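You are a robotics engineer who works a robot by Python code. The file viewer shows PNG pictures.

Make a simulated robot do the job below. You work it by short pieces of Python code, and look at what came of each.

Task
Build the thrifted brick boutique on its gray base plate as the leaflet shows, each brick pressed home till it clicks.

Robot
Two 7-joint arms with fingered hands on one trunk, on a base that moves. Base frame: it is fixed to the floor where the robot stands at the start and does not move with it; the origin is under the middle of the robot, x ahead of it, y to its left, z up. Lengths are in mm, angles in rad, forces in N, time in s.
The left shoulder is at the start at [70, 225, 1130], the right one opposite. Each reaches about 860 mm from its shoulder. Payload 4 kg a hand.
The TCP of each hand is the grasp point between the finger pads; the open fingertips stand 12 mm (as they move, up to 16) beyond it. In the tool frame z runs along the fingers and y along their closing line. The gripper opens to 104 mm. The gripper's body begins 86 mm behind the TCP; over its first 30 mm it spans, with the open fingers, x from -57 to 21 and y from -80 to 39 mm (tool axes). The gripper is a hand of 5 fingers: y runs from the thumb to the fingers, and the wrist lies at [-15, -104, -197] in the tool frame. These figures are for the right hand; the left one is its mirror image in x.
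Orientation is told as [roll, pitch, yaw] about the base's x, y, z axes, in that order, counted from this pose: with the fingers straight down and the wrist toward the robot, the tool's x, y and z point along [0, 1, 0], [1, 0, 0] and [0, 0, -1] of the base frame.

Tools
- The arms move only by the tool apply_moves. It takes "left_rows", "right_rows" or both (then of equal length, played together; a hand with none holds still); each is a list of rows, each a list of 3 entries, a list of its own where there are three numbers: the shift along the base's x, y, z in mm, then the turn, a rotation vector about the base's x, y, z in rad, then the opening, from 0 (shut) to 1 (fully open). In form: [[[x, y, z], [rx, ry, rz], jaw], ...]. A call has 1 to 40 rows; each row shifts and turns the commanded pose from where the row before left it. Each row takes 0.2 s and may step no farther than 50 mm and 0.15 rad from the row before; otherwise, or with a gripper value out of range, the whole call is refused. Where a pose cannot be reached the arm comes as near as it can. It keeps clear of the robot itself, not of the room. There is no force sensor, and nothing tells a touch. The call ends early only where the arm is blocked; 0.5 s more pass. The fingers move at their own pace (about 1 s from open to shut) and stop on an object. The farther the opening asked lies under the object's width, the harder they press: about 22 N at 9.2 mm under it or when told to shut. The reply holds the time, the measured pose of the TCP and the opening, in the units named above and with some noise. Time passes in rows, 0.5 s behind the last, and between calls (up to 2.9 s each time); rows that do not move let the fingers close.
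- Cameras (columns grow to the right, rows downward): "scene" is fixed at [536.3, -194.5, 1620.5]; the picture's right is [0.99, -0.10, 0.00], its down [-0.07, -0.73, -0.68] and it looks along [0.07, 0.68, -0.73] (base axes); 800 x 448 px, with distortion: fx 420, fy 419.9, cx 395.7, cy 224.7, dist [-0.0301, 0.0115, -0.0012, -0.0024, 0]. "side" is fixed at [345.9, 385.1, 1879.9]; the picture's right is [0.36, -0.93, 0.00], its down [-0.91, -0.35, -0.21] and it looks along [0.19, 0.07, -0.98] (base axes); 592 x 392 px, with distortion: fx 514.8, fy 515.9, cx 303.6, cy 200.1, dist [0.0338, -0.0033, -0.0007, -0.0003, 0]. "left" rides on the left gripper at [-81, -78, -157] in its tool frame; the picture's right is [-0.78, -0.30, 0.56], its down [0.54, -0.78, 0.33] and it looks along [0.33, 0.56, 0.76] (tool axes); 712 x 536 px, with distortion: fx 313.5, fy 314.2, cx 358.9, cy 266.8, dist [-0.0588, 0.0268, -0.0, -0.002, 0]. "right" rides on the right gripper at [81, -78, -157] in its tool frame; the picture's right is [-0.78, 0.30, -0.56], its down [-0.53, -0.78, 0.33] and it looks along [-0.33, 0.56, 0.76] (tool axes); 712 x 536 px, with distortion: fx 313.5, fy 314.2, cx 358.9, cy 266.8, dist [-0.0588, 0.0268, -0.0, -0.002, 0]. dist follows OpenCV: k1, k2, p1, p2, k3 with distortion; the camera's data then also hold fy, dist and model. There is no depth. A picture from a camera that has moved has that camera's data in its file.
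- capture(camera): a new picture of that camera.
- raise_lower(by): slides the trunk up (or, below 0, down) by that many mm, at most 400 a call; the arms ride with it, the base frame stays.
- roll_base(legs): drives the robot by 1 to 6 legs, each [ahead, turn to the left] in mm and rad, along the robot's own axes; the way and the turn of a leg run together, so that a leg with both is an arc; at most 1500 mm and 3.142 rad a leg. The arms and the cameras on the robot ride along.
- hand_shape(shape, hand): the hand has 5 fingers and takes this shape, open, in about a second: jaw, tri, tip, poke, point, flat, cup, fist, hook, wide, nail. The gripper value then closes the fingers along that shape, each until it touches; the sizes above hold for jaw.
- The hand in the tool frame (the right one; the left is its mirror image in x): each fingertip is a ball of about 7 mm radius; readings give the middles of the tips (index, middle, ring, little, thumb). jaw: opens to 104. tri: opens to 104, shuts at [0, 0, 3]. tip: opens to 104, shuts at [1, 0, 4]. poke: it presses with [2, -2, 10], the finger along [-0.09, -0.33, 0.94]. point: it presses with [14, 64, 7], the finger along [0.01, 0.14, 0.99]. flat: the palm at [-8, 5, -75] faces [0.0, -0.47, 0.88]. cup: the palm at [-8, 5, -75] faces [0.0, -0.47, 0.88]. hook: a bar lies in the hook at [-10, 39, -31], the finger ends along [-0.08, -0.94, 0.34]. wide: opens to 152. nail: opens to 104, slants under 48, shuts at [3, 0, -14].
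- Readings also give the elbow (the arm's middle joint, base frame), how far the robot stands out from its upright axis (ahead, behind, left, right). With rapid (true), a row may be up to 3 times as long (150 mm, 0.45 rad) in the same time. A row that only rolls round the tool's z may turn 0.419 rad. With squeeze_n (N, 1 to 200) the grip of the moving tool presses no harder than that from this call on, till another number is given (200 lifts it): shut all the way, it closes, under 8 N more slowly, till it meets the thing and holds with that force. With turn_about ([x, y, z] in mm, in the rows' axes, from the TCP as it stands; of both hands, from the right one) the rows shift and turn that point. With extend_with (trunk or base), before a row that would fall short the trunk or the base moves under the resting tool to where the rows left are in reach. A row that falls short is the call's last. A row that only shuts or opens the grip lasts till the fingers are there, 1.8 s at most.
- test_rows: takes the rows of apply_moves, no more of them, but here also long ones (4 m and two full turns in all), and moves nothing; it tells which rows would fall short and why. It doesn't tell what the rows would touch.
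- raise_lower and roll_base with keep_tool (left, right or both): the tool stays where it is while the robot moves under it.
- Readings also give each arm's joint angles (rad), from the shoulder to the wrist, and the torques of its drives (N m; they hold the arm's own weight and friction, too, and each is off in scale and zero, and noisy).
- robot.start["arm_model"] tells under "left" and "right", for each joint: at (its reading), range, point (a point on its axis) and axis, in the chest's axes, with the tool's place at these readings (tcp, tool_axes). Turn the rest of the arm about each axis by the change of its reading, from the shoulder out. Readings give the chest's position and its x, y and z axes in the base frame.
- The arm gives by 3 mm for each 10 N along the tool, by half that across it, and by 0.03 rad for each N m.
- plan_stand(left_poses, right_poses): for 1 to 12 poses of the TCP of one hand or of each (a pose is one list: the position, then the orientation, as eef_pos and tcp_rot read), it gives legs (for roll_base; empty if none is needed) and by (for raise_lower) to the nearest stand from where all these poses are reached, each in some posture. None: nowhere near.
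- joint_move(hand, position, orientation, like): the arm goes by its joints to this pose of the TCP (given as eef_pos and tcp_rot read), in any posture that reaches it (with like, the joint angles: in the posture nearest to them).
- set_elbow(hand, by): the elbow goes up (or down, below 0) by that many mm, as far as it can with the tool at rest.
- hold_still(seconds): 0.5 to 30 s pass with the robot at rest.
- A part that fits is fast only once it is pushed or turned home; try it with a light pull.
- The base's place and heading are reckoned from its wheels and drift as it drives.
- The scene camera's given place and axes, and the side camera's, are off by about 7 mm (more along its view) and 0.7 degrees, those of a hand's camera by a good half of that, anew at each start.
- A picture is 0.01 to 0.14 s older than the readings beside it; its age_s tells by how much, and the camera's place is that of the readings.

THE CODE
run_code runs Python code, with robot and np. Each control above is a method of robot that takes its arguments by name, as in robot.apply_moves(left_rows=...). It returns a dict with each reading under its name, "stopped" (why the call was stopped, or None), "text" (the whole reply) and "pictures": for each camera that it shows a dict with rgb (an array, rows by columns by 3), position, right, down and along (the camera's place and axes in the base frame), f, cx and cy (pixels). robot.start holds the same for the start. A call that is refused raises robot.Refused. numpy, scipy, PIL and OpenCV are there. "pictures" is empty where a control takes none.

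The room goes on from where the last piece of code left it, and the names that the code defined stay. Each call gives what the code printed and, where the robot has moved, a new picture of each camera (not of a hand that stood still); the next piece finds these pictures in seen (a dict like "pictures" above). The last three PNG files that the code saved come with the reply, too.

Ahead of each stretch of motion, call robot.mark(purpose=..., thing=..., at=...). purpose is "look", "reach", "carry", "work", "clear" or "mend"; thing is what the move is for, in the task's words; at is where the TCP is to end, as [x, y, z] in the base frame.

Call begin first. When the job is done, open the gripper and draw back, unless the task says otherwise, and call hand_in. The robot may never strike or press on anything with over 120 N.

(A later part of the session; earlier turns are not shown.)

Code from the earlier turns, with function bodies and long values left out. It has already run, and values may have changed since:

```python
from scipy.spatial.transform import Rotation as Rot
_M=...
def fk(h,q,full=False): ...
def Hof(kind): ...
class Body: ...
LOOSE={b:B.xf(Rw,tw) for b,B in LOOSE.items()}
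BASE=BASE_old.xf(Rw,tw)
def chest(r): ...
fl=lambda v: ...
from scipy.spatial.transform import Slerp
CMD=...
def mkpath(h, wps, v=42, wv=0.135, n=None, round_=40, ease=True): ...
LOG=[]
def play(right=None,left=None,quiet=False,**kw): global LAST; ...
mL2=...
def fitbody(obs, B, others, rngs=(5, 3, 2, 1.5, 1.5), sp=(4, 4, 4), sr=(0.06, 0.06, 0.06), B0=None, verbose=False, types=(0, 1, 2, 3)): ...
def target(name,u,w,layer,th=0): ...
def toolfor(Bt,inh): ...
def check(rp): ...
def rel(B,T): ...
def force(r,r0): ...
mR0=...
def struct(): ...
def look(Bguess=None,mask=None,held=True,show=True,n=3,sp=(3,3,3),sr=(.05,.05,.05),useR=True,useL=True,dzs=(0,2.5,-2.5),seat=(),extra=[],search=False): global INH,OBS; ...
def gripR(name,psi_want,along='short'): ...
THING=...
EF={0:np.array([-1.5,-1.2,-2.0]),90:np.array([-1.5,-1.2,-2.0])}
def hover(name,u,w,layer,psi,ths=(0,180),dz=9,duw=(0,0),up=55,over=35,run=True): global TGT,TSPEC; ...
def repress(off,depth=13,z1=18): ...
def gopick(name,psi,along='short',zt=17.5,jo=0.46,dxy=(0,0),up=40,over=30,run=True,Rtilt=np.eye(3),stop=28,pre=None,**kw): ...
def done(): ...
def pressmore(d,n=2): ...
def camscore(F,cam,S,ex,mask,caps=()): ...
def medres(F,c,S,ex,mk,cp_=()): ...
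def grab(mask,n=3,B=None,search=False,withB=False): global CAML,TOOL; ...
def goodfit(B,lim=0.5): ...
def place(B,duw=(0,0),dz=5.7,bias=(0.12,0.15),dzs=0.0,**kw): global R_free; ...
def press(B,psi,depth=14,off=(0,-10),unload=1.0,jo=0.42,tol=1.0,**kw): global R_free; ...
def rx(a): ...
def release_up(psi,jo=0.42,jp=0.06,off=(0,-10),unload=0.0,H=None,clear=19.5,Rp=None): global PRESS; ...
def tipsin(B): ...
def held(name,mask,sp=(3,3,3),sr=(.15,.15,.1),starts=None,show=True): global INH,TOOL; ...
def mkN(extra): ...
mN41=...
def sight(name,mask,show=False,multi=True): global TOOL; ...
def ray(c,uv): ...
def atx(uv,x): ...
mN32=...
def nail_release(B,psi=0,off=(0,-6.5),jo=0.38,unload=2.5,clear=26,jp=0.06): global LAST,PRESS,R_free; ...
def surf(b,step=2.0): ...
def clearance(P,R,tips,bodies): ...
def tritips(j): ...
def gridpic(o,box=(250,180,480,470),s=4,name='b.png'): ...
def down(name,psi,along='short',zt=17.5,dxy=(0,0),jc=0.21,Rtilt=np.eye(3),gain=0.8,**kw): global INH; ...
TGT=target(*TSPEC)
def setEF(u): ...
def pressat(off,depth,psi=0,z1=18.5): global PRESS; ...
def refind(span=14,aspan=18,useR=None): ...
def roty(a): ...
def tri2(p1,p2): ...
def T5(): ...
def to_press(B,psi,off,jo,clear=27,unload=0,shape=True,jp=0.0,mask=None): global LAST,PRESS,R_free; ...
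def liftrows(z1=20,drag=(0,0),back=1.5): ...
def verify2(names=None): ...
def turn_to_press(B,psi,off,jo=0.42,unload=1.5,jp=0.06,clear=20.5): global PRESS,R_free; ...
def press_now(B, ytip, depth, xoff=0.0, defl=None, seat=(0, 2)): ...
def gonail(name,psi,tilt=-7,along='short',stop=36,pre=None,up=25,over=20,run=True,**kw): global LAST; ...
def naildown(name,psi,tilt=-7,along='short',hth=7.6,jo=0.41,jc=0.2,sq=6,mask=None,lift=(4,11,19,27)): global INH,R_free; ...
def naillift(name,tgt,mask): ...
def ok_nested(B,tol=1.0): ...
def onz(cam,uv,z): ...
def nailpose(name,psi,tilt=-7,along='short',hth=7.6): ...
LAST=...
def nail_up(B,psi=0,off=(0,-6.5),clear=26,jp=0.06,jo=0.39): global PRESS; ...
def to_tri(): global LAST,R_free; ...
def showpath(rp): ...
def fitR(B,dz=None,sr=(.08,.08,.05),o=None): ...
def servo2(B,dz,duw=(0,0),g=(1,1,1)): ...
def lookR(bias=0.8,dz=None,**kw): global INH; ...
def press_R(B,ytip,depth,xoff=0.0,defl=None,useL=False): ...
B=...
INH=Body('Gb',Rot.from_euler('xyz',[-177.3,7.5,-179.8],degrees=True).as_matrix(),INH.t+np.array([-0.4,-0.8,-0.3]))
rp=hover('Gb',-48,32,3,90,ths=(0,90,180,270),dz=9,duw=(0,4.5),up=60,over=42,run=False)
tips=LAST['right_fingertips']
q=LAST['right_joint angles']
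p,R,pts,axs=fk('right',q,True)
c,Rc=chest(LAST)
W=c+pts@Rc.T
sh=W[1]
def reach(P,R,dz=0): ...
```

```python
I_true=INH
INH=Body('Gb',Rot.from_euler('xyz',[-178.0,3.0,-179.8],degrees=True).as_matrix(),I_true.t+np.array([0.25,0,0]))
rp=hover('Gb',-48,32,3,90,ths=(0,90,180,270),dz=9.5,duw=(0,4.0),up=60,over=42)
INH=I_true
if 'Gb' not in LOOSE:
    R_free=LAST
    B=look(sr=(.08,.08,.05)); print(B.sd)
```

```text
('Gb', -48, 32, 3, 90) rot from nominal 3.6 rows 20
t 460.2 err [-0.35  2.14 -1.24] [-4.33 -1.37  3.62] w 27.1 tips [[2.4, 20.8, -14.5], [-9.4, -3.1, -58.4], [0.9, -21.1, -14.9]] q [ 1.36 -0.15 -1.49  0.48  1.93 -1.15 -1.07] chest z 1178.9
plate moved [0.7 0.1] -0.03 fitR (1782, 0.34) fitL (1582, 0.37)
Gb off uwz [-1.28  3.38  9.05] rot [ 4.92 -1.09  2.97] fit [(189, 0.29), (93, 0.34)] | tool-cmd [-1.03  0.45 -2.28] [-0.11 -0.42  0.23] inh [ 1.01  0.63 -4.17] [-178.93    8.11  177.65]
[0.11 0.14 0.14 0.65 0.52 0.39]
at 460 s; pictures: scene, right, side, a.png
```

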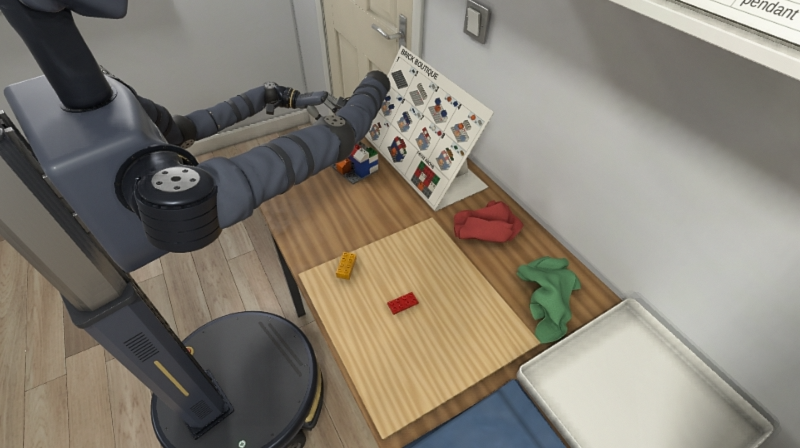

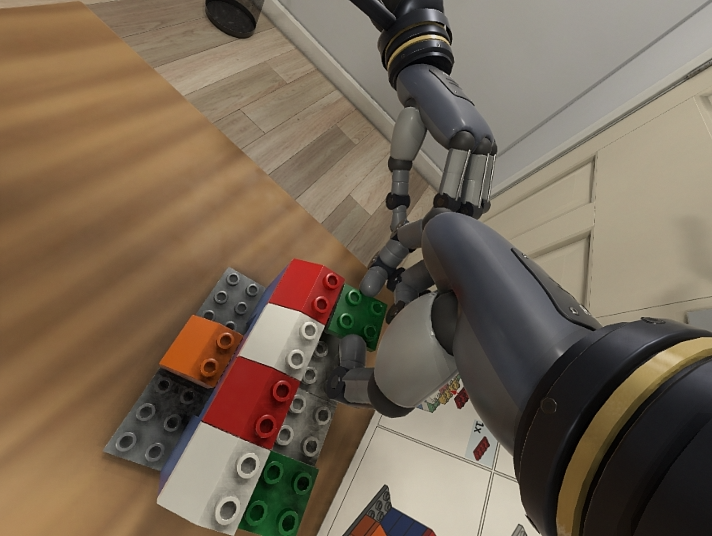

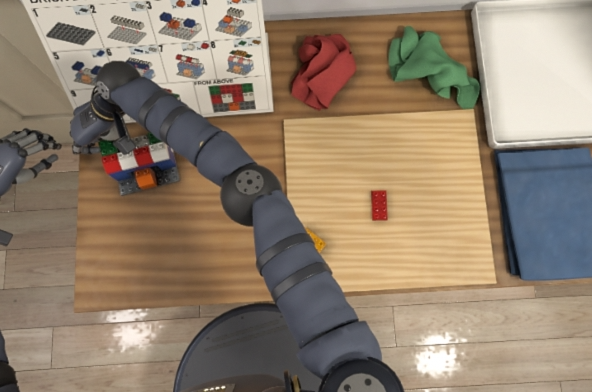

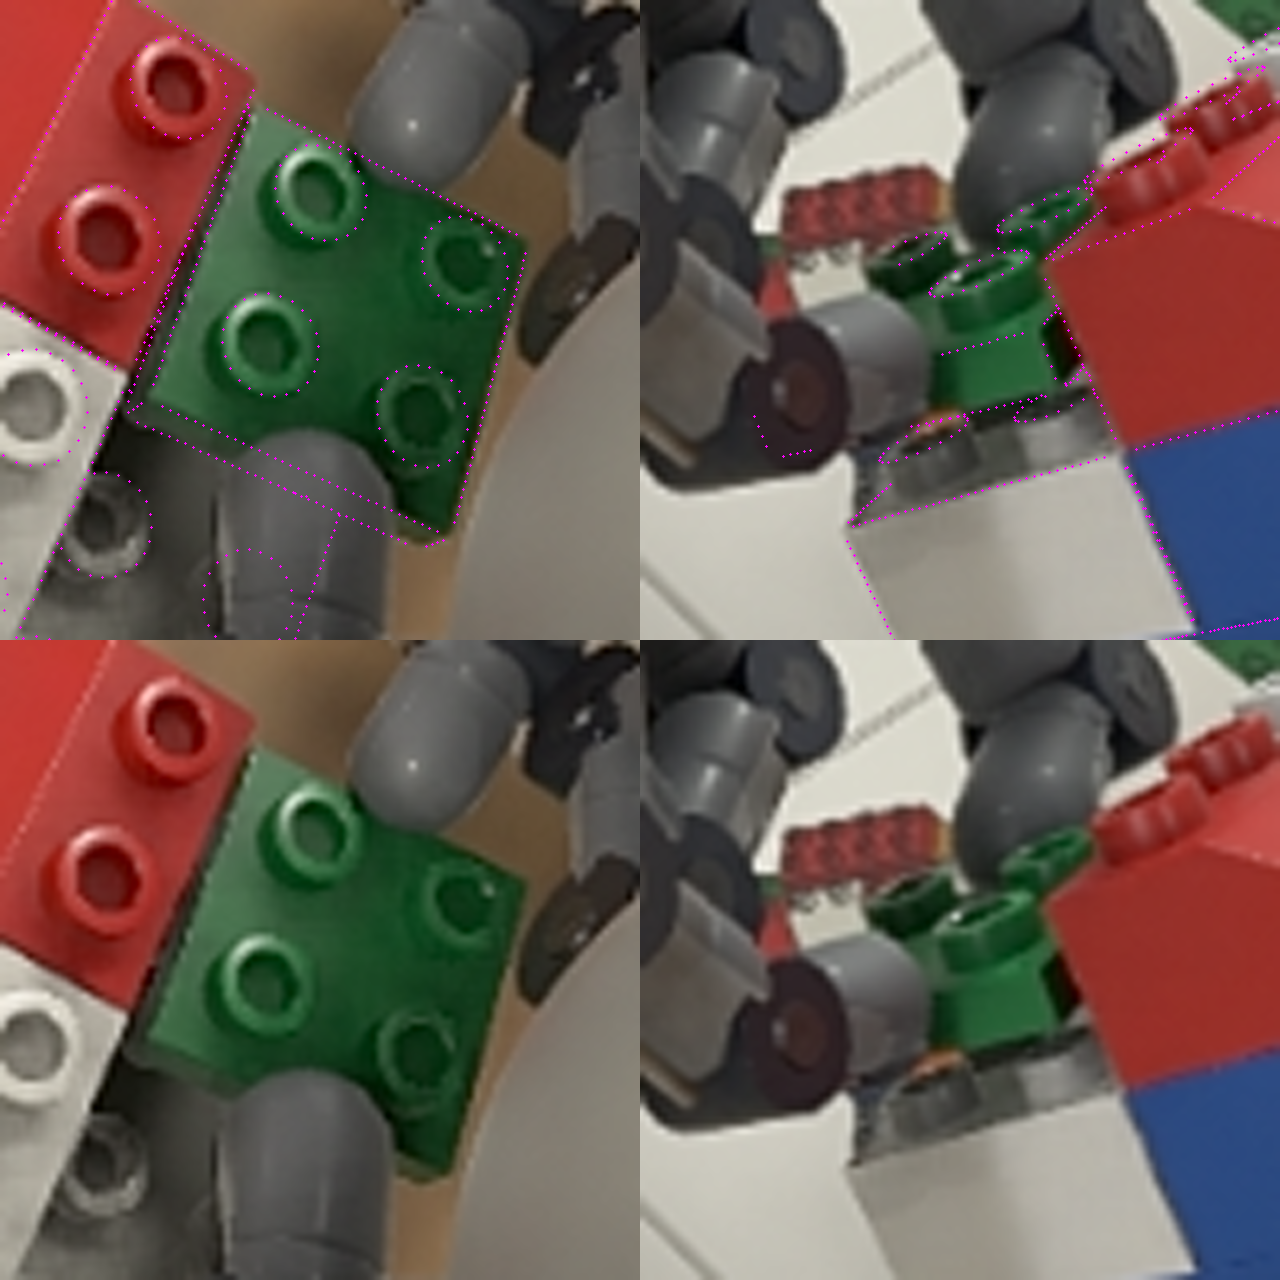

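```python
def chk(name,o=None,useL=False):
    o=o or OBS; S=struct(); b=[x for x in S if x.name==name][0]
    obs=[(o['Fr'],o['cr'],o['mask'],())]+([(o['Fl'],o['cl'],mL2,o['caps'])] if useL else [])
    Bq=fitbody(obs,b,[x for x in S if x is not b],rngs=(3,2,1.5),sp=(.15,.15,3),sr=(.05,.05,.003)); d,a=rel(Bq,b); print('check',name,'dz',round(d[2],2),'tilt',a[:2],Bq.q,Bq.sd)
chk('Ga'); chk('WSb')
play(right=mkpath('right',[servo2(B,6.6,(0,0.5),(0,0.7,1))],n=3))
B=look(sr=(.08,.08,.05))
```

```text
check Ga dz -0.22 tilt [-0.01  0.14] [(172, 0.38)] [0.13 0.1  0.33 0.66 0.69 0.15]
check WSb dz -0.62 tilt [-0.57  0.06] [(219, 0.31)] [0.11 0.08 0.32 0.35 0.45 0.14]
t 461.2 err [-1.47  0.1  -1.17] [-7.22 -4.61  3.42] w 27.1 tips [[2.4, 20.8, -14.5], [-8.7, -3.0, -58.3], [1.5, -21.6, -14.4]] q [ 1.37 -0.08 -1.56  0.62  1.97 -1.07 -0.96] chest z 1176.9
plate moved [-0.31 -0.73] 0.35 fitR (1723, 0.34) fitL (1553, 0.38)
Gb off uwz [0.28 0.55 6.6 ] rot [ 5.59 -1.02 -1.35] fit [(138, 0.28), (73, 0.31)] | tool-cmd [-1.16 -0.23 -2.33] [-0.12 -0.62  0.19] inh [ 1.3   0.71 -4.21] [-179.17    8.76  178.58]
at 461 s; pictures: scene, right, side, a.png
```

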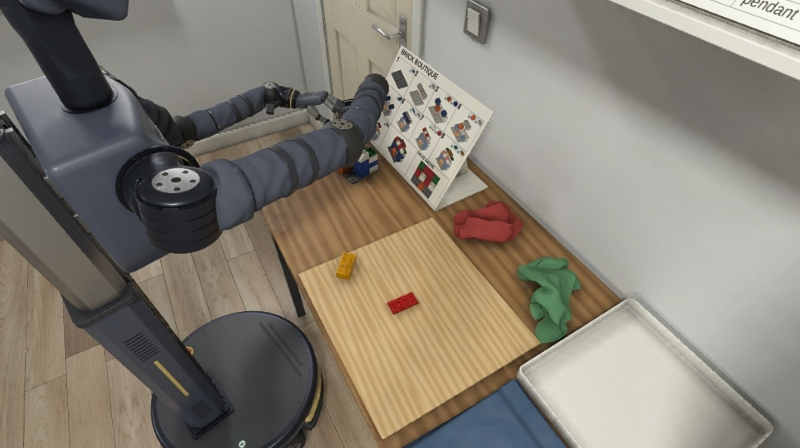

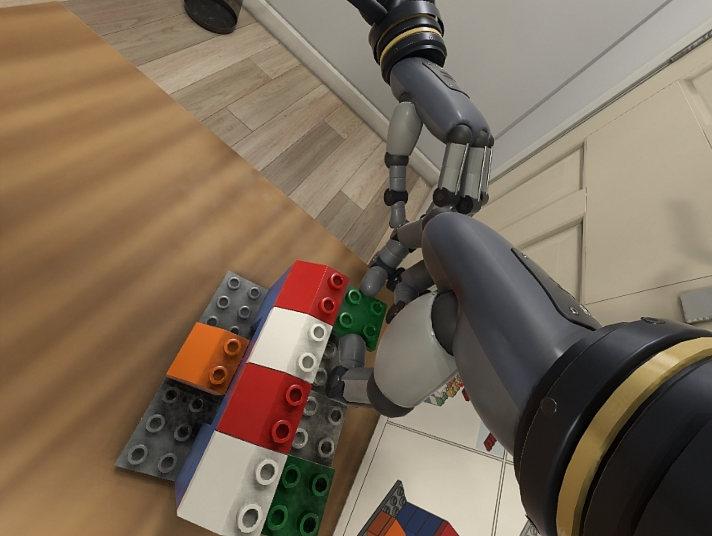

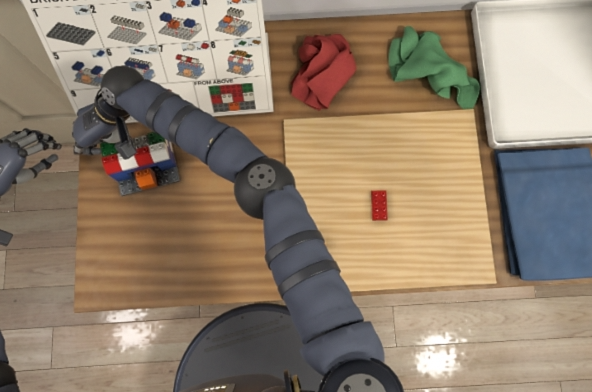

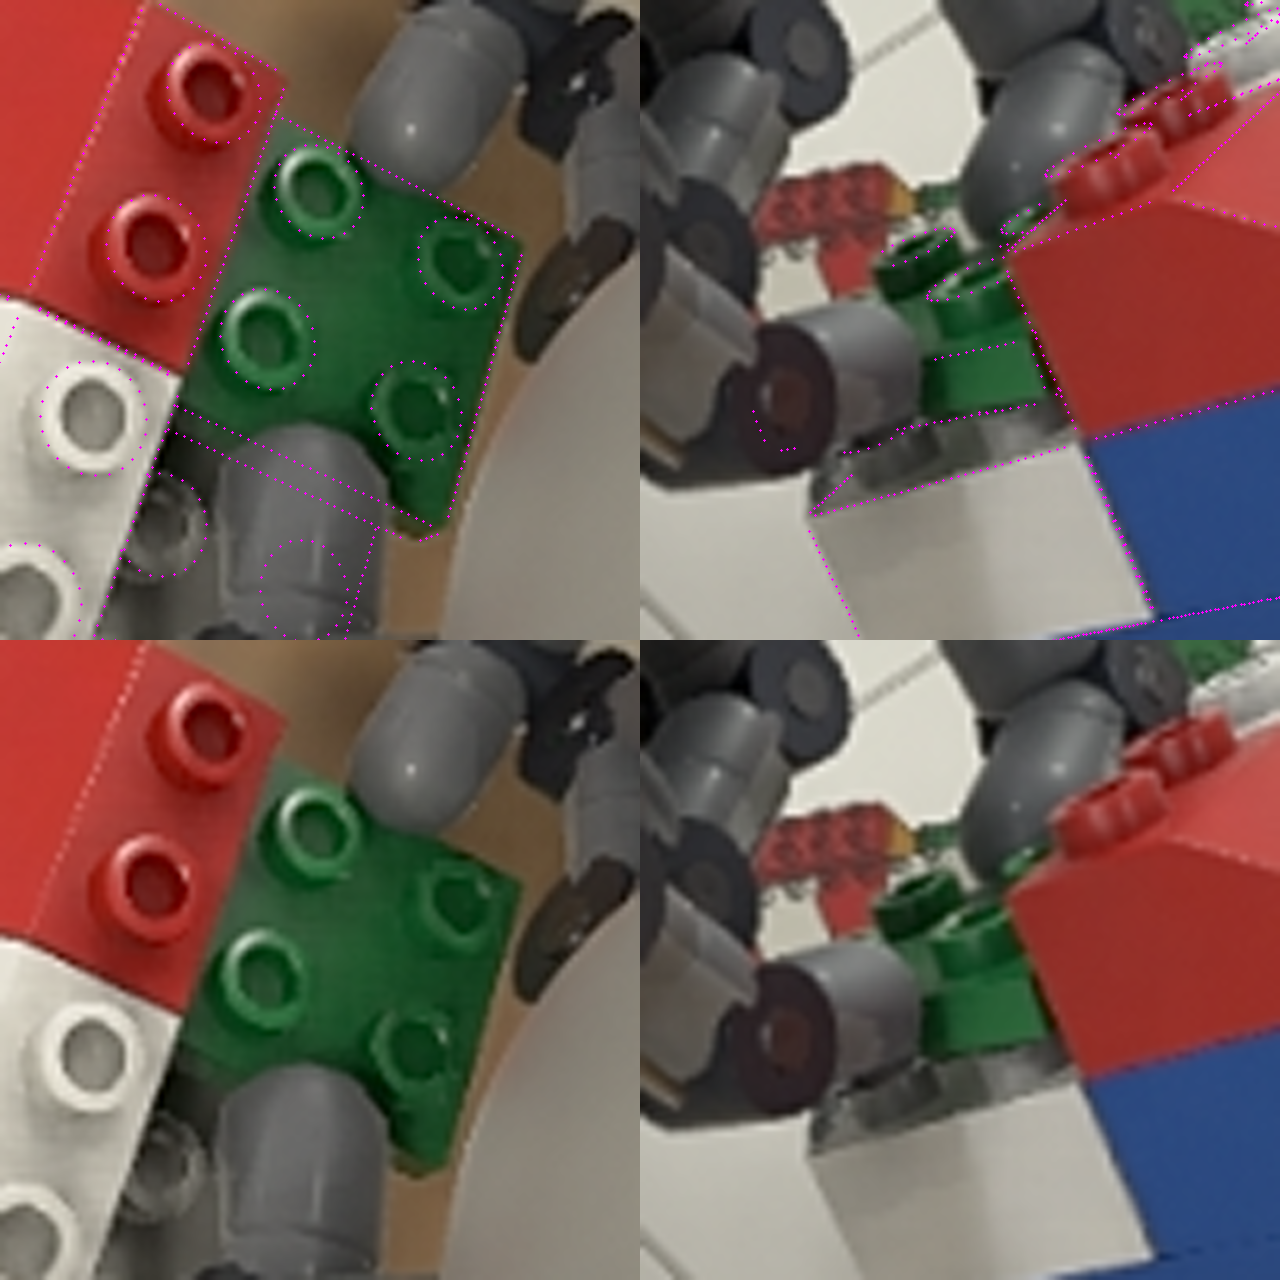

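```python
P2,R2,j=servo2(B,2.0,(0,0.15),(0.25,0.5,0.7)); h=CMD['right'][0][2]-P2[2]
rp=[(P2+[0,0,h*.75],R2,j),(P2+[0,0,h*.35],R2,j),(P2,R2,j)]
if check(rp):
    play(right=rp); B=look(sr=(.08,.08,.05),seat=(3.6,)); print('force',force(LAST,R_free))
```

```text
t 462.1 err [-0.88 -0.17  0.35] [-4.39 -1.28  2.44] w 27.4 tips [[2.4, 20.8, -14.5], [-10.1, -1.8, -57.3], [1.5, -21.6, -14.4]] q [ 1.36 -0.12 -1.53  0.53  1.99 -1.11 -1.03] chest z 1176.9
plate moved [-0.1   0.24] -0.18 fitR (1736, 0.36) fitL (1531, 0.35)
Gb off uwz [-0.1  -0.22  3.61] rot [0.53 0.89 0.4 ] fit [(140, 0.25), (57, 0.42)] | tool-cmd [-1.4   0.19 -0.83] [-0.22 -0.39  0.32] inh [ 1.73  0.57 -4.27] [-178.09    5.22  178.  ]
force [-0.53 -0.08 -2.05]
at 462 s; pictures: scene, right, side, a.png
```

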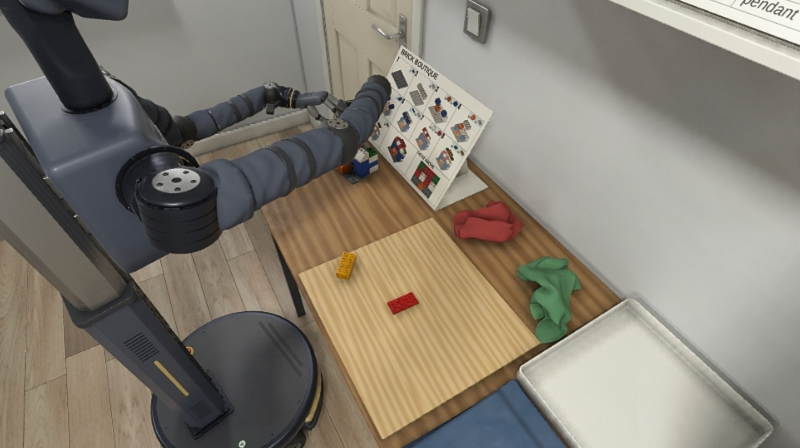

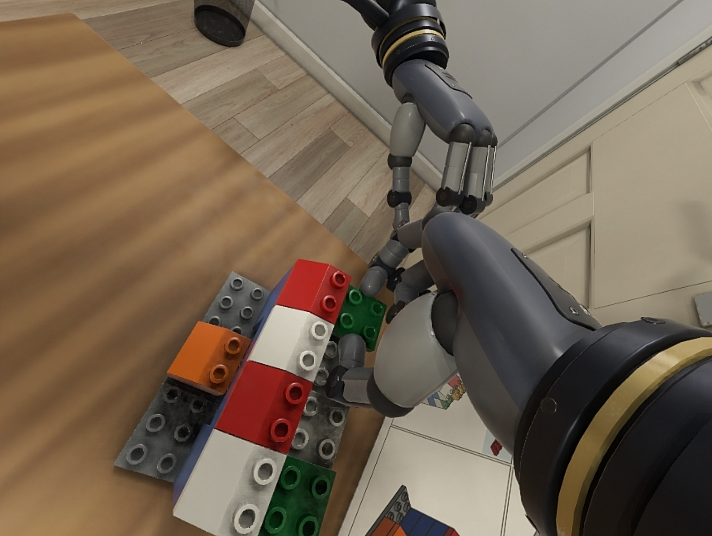

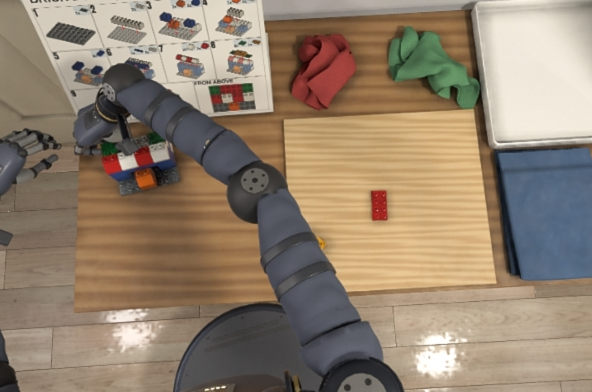

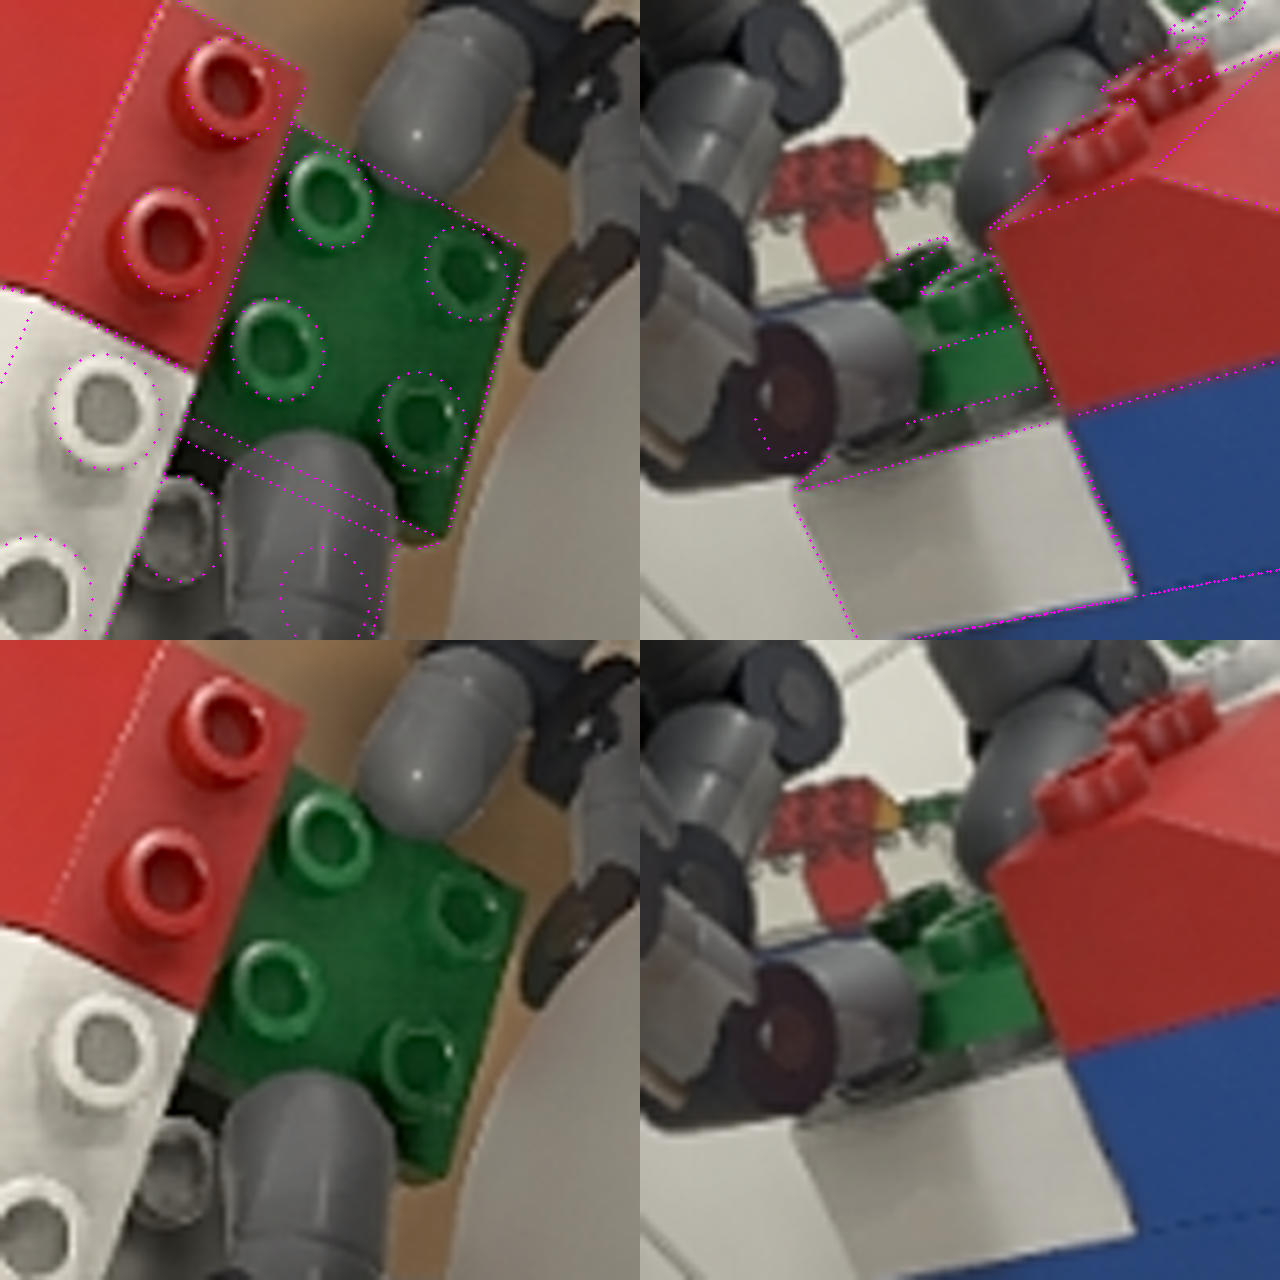

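```python
robot.mark(purpose='work',thing=THING[B.name],at=fl(TGT.t+[0,0,Hof(B.spec[2])+14]))
P,R,j=CMD['right']; Pa=P+[0,0,3.0]
play(right=[(P+[0,0,1.4],R,0.30),(Pa,R,0.37),(Pa+[0,0,0.7],R,0.39)])
def nested(B,tol=0.6):
    d,a=rel(B,TGT); return abs(d[0])<tol and abs(d[1])<tol and d[2]<3.9 and np.abs(a).max()<2.2
B=look(Bguess=B,held=False,dzs=(0,),seat=(3.5,),mask=mN41); print(tipsin(B))
if nested(B):
    EF[90]=np.array([-1.0,0.5,-1.9]); nail_up(B,psi=90,off=(-2.3,-4.0),clear=28)
    B=look(Bguess=B,held=False,dzs=(0,),seat=(3.5,),mask=mN41)
    if nested(B):
        to_tri(); B=look(Bguess=B,held=False,dzs=(0,),seat=(3.5,),mask=mR0); print(tipsin(TGT))
```

```text
t 463.5 err [-1.08  1.43 -0.85] [-4.96 -0.46  2.42] w 40.5 tips [[1.5, 26.4, -14.0], [-8.8, -4.0, -48.1], [1.1, -28.6, -14.9]] q [ 1.36 -0.11 -1.53  0.54  1.99 -1.11 -1.02] chest z 1176.9
plate moved [ 0.54 -0.35] -0.05 fitR (1750, 0.35) fitL (1515, 0.37)
Gb off uwz [ 0.03 -0.26  3.57] rot [-0.21  0.74  0.39] fit [(180, 0.22), (74, 0.32)] | tool-cmd [-1.08 -0.16 -2.48] [-0.21 -0.43  0.26]
[[1.9, 26.5, 10.9], [13.7, -3.2, 45.1], [0.4, -28.4, 13.6]]
t 464.9 err [ 0.04  0.15 -0.69] [-3.6  -0.21  2.5 ] w 45.3 tips [[0.4, 29.2, -14.6], [-9.0, -4.1, -46.7], [0.4, -29.6, -15.0]] q [ 1.42 -0.   -1.52  0.76  1.94 -1.07 -0.94] chest z 1176.9
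plate moved [-0.4  -0.02] 0.02 fitR (1928, 0.28) fitL (1524, 0.36)
Gb off uwz [-0.13 -0.12  3.57] rot [0.24 1.29 0.24] fit [(189, 0.21), (138, 0.38)] | tool-cmd [-2.05 -0.16 -1.76] [-0.1  -0.23  0.23]
t 468.4 err [-0.46  0.95 -1.09] [-5.  -0.   1.5] w 8.5 tips [[8.9, 8.7, 2.8], [-9.5, 9.1, 3.0], [0.7, -8.3, 2.1]] q [ 1.4  -0.01 -1.52  0.76  1.93 -1.06 -0.96] chest z 1176.9
plate moved [ 0.46 -0.  ] -0.03 fitR (1918, 0.28) fitL (1524, 0.37)
Gb off uwz [-0.36 -0.33  3.6 ] rot [0.33 1.41 0.5 ] fit [(56, 0.14), (138, 0.32)] | tool-cmd [-0.    0.29 -2.24] [-0.09 -0.26  0.11]
[[-6.8, 3.7, 29.2], [11.6, 4.2, 29.0], [1.4, -13.2, 30.0]]
at 468 s; pictures: scene, right, side, a.png
```

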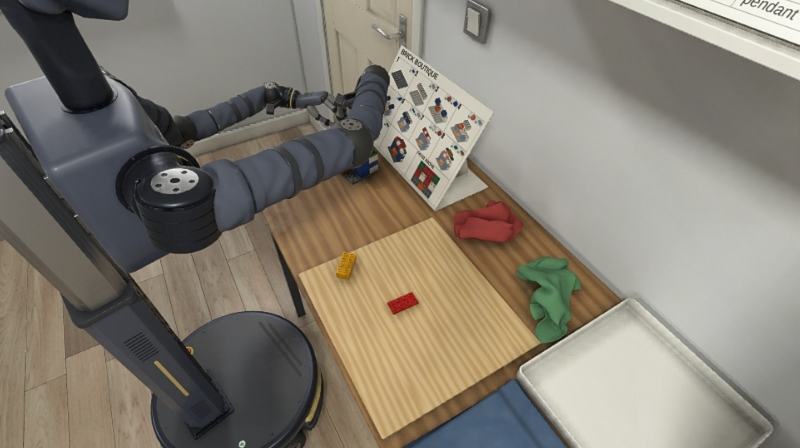

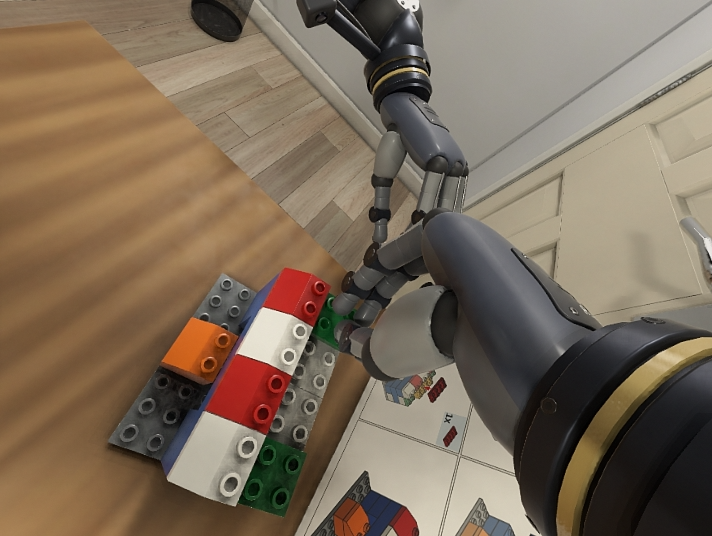

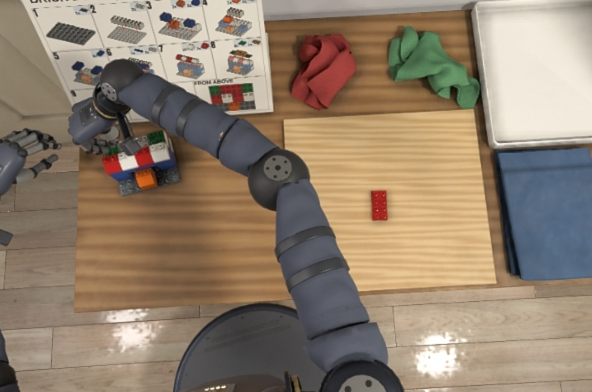

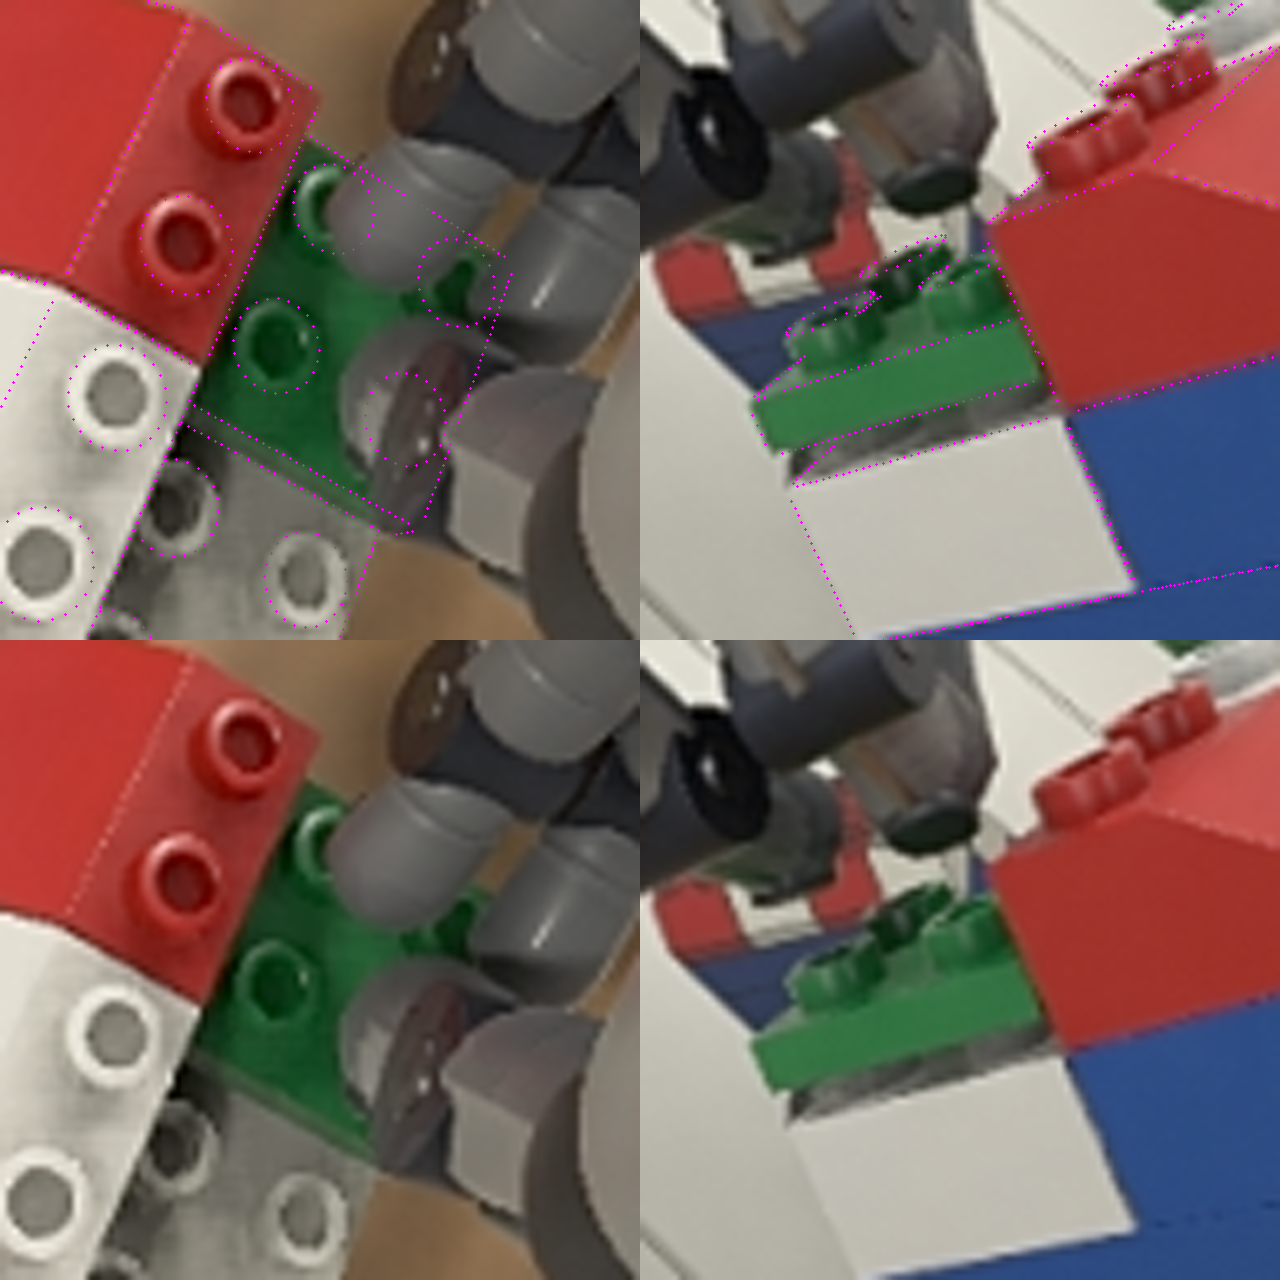

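```python
B=press_R(B,6.5,16.5,xoff=-1.8,defl=(-0.12,0.12),useL=True)
```

```text
t 470.1 err [-3.51  5.39 14.06] [15.6   9.2  -0.51] w 7.7 tips [[8.3, 6.8, 1.6], [-8.5, 7.7, 2.0], [1.5, -9.7, 2.9]] q [ 1.37 -0.02 -1.51  0.74  1.93 -1.04 -0.98] chest z 1177.4
force [  4.42  -1.41 -25.19]
(searched)
plate moved [-2.67  0.87] 0.19 fitR (1927, 0.28) fitL (1511, 0.36)
Gb off uwz [-0.34 -0.67 -0.11] rot [ 0.21  0.86 -0.26] fit [(30, 0.17), (80, 0.19)] | tool-cmd [-8.28  0.99 13.75] [0.25 0.9  0.28]
tool-top [-6.07 -1.52 10.5 ] [[-9.1, 7.7, 19.9], [7.7, 8.6, 19.6], [-2.2, -8.8, 18.3]]
at 470 s; pictures: scene, right, side, a.png
```

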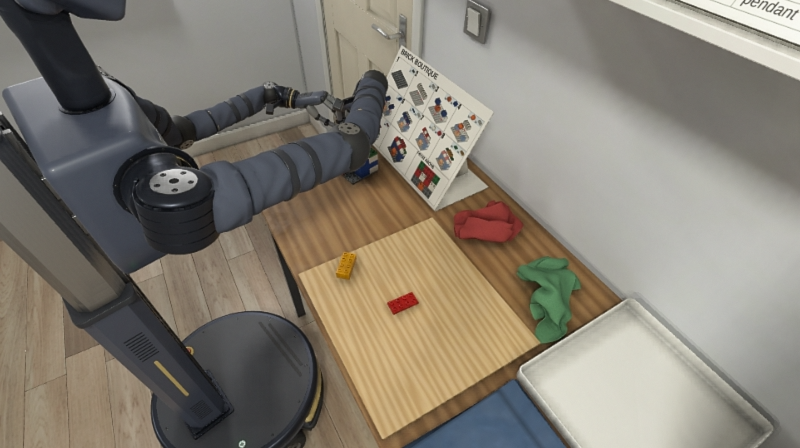

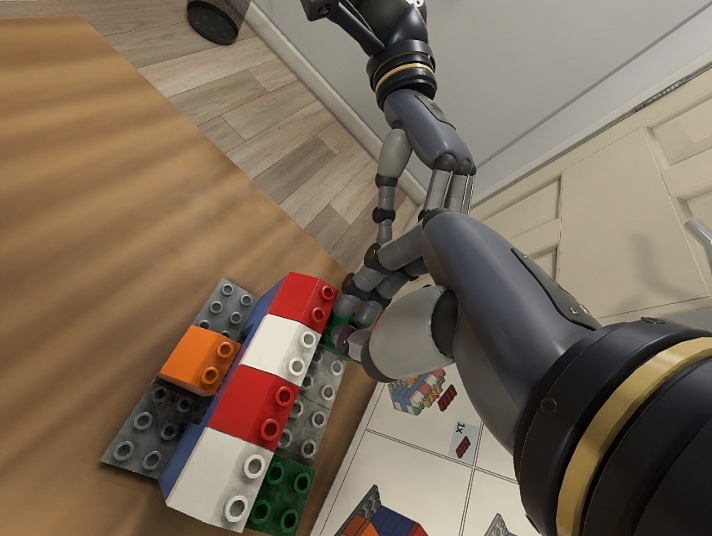

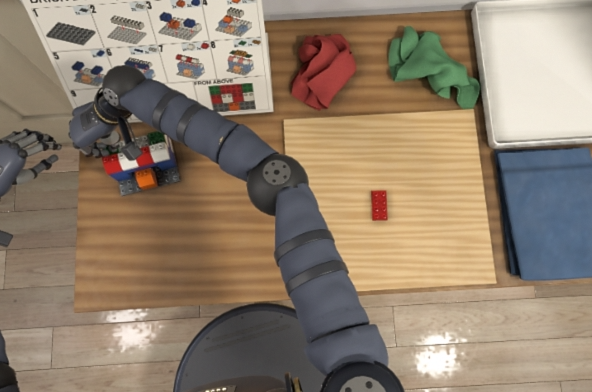

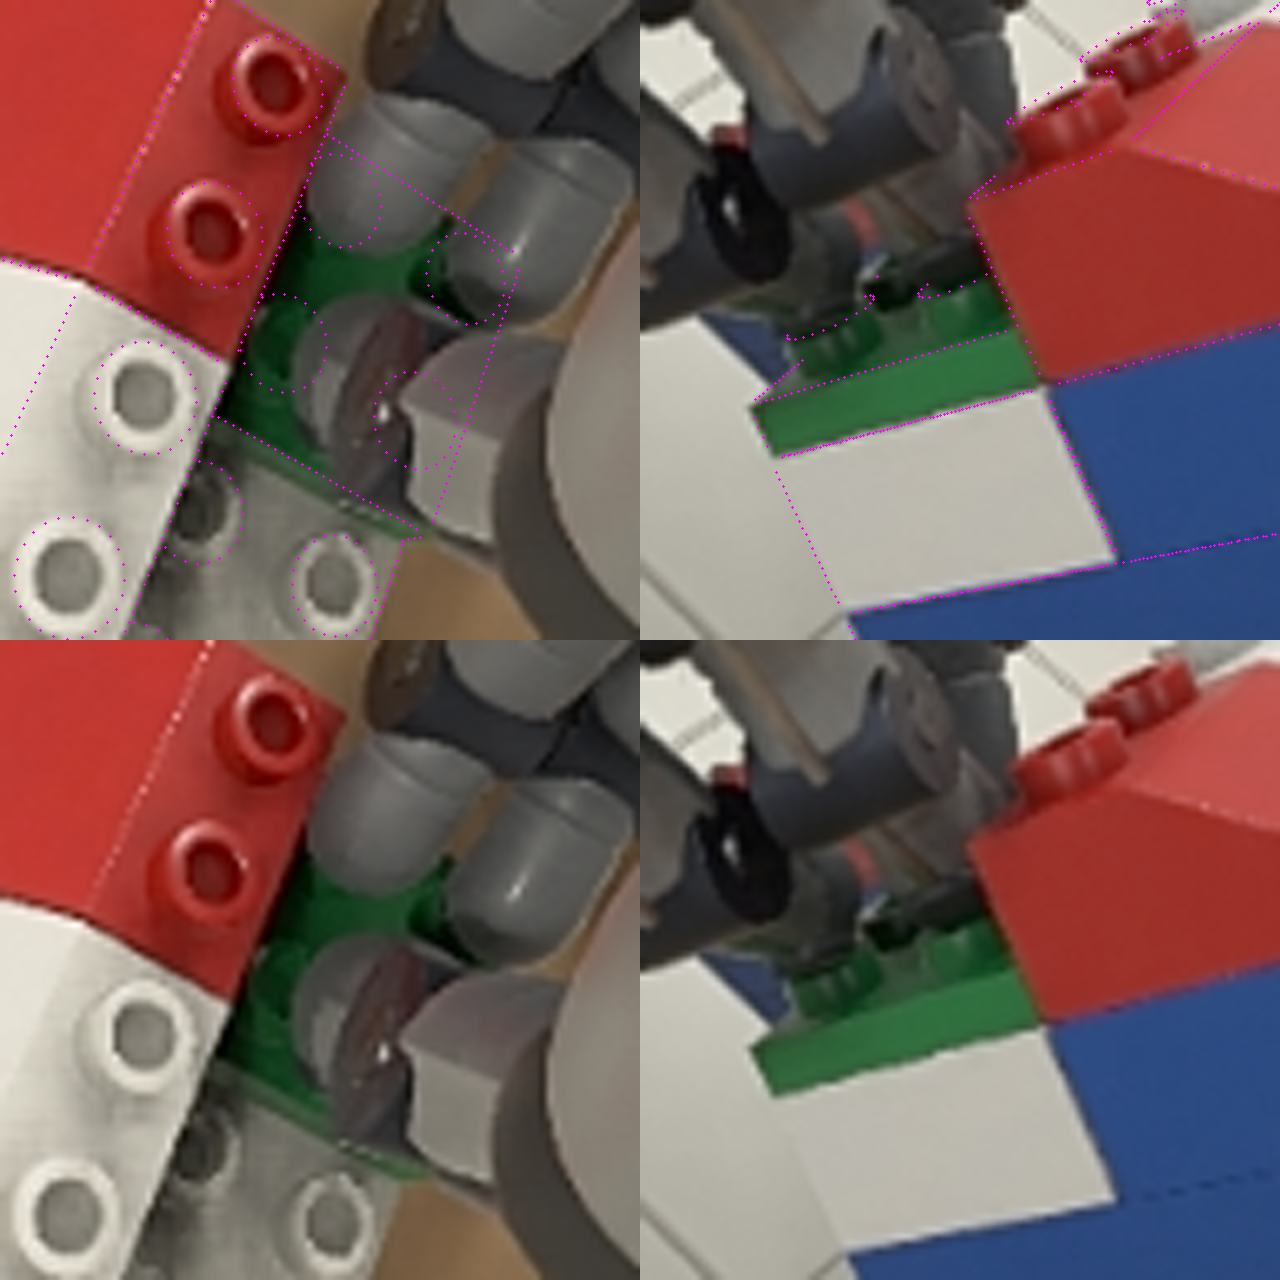

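```python
done()
print(_M['right'][5])
Bq=LOOSE['Y']; Rg,ps=gripR('Y',37,'long'); Pg=Bq.t+[0,0,20]+Rg@[-2,0,0]
print(ps,[reach(Pg+[0,0,z],Rg,dz) for z in (0,28,60) for dz in (0,60,120)])
for t,P,R,r in LOG:
    if r['right_joint angles'][3]>2.2: print(t,reach(P,R),r['right_joint angles'])
rp=gopick('Y',37,along='long',zt=20,jo=0.77,dxy=(-2,0),up=35,over=25,pre=liftrows(20,back=0.5),run=False)
```

```text
[[-1.15  2.97]
 [-0.4   2.57]
 [-2.57  2.57]
 [ 0.03  2.51]
 [-2.86  2.86]
 [-2.01  2.01]
 [-3.    3.  ]]
36.805122099595735 [np.float64(260.1), np.float64(300.0), np.float64(345.7), np.float64(244.3), np.float64(280.5), np.float64(323.8), np.float64(229.2), np.float64(260.1), np.float64(300.0)]
109.5 317.6 [1.447, 1.953, -1.972, 2.231, 1.873, -0.689, -1.023]
235.1 303.2 [1.353, 1.641, -1.859, 2.283, 0.588, -1.361, 1.937]
237.4 314.6 [1.295, 1.597, -1.904, 2.241, 0.517, -1.314, 2.014]
392.1 300.3 [1.141, 1.395, -1.726, 2.293, 0.295, -0.859, 1.36]
394.9 319.4 [1.133, 1.346, -1.82, 2.231, 0.161, -0.824, 1.466]
396.2 319.4 [1.129, 1.344, -1.822, 2.229, 0.162, -0.824, 1.466]
397.8 303.9 [1.176, 1.384, -1.792, 2.283, 0.257, -0.848, 1.395]
Y psi 36.8 rows 23 at [ 299.39 -248.48  855.69]
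right hand would fall short: row 19 (row 19: joint 4 at its end (1 is at the shoulder); short by 30.0 mm and 0.035 rad; another posture of the arm reaches the last pose; with extend_with the robot looks for a place from which the rows are in reach)
right fingertips at the last pose, as now bent (base frame): [[474.0, 437.0, 852.0], [491.0, 434.0, 852.0], [503.0, 415.0, 914.0], [513.0, 411.0, 920.0], [478.0, 419.0, 851.0]]
at 470 s; pictures: scene, side
```

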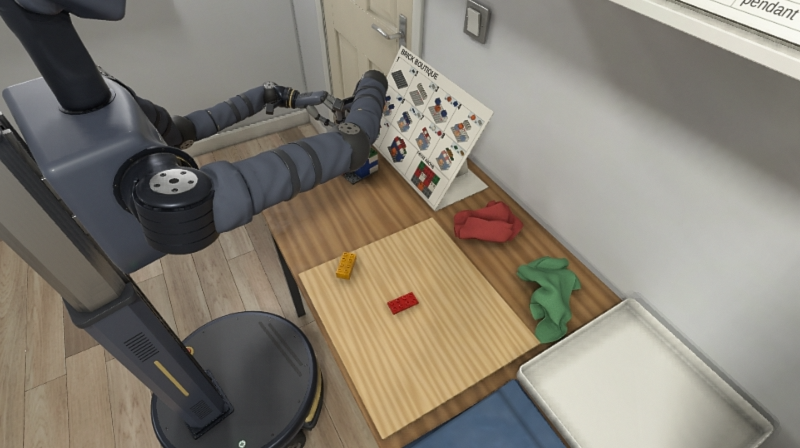

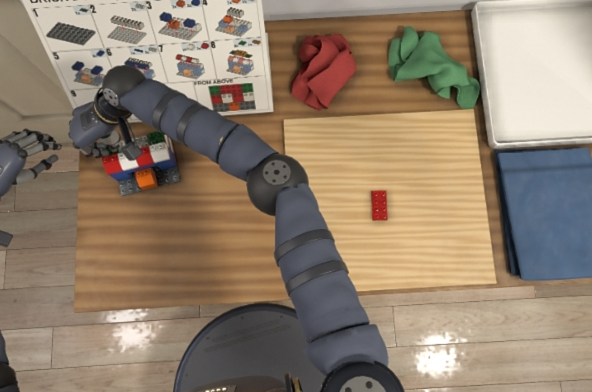

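```python
print('shoulder T',BASE.R.T@(sh-BASE.t))
def pathY():
    Bq=LOOSE['Y']; Rg,ps=gripR('Y',37,'long'); Pg=Bq.t+[0,0,20]+Rg@[-2,0,0]; out=-Rg[:,0]
    pre=liftrows(20,back=0.5); sv=list(CMD['right']); CMD['right']=list(pre[-1]); P0,R0_,j0=CMD['right']
    sl=Slerp([0,1],Rot.from_matrix([R0_,Rg])); Ph=Pg+out*30+[0,0,22]; Pm=Pg+out*45+Rg[:,1]*75; Pm[2]=Pg[2]+55
    P1=P0+[0,0,22]; d=Pm-P1; d[2]=0; d/=np.linalg.norm(d); P2=P0+d*45+[0,0,36]; P3=P0+d*170+[0,0,30]
    wps=[(P1,R0_,j0),(P2,sl(.08).as_matrix(),.25),(P3,sl(.4).as_matrix(),.6),(Pm,sl(.9).as_matrix(),.77),(Ph+out*8+[0,0,14],Rg,.77),(Ph,Rg,.77)]
    rp=pre+mkpath('right',wps,round_=22); CMD['right']=sv
    return rp,Pg,Rg
rp,Pg,Rg=pathY()
for P,R,j in rp: print(np.round(BASE.R.T@(P-BASE.t)),round(j,2),reach(P,R))
print(check(rp+[(Pg+(rp[-1][0]-Pg)*f,Rg,.77) for f in (.6,.25,0)]))
```

```text
shoulder T [ 289.15 -512.94  383.  ]
[-41.  31.  76.] 0.06 612.4
[-41.  31.  80.] 0.06 612.3
[-42.  32.  83.] 0.06 612.1
[-42.  32.  86.] 0.06 612.1
[-42.  32.  89.] 0.06 612.0
[-42.  32.  93.] 0.06 611.6
[-42.  32.  97.] 0.06 611.0
[-40.  31. 118.] 0.06 606.1
[ -9.  13. 131.] 0.22 570.3
[ 26.  -7. 132.] 0.35 531.2
[ 61. -28. 130.] 0.46 493.0
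[ 96. -48. 128.] 0.57 456.4
[130. -68. 122.] 0.62 423.6
[164. -88. 114.] 0.65 393.7
[ 199. -108.  106.] 0.69 366.8
[ 233. -128.   98.] 0.72 343.3
[ 267. -148.   90.] 0.75 323.6
[ 297. -172.   82.] 0.77 304.6
[ 318. -206.   72.] 0.77 281.6
[ 327. -226.   62.] 0.77 270.5
[ 323. -231.   52.] 0.77 270.3
True
at 470 s; pictures: scene, side
```

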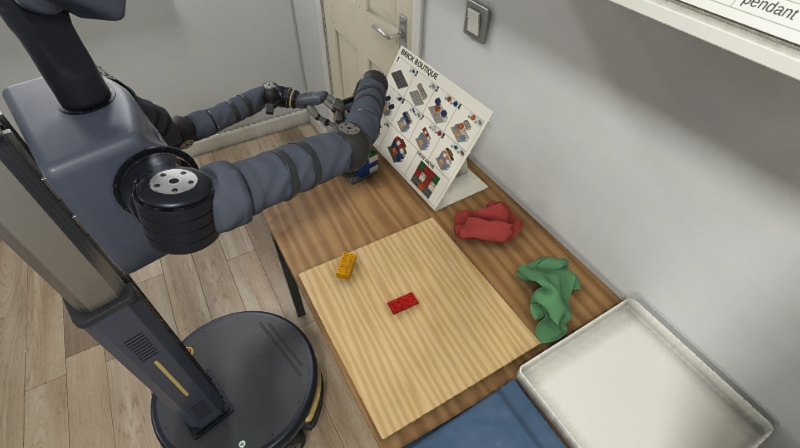

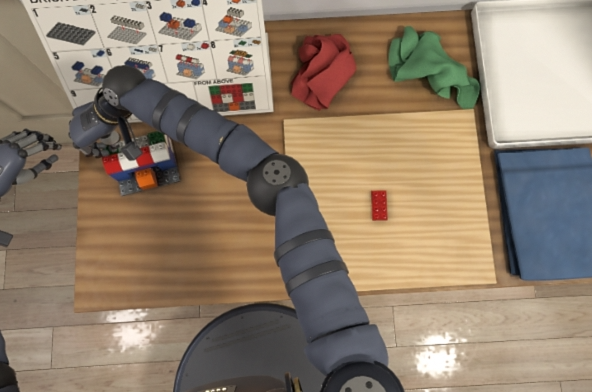

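```python
robot.mark(purpose='reach',thing=THING['Y'],at=fl(Pg)); play(right=rp)
verify2(['Gb'])
print(list(LOOSE))
```

```text
t 474.9 err [-0.54  0.03 -0.89] [0.27 0.96 7.69] w 79.8 tips [[9.1, 46.5, 4.6], [-8.7, 46.8, 3.9], [0.1, -47.6, 2.7]] q [ 1.28  1.55 -1.87  2.39  0.79 -0.59  0.51] chest z 1182.7
moved [ 2.66 -1.24] -0.2 (1620, 0.4) drift [ 7.28 -5.02] 9.7
verify Gb dz -0.44 tilt [0.27 1.88] [(139, 0.28)] plate moved [-0. -0.] 0.0
['Y', 'RP']
at 475 s; pictures: scene, right, side, v.png
```

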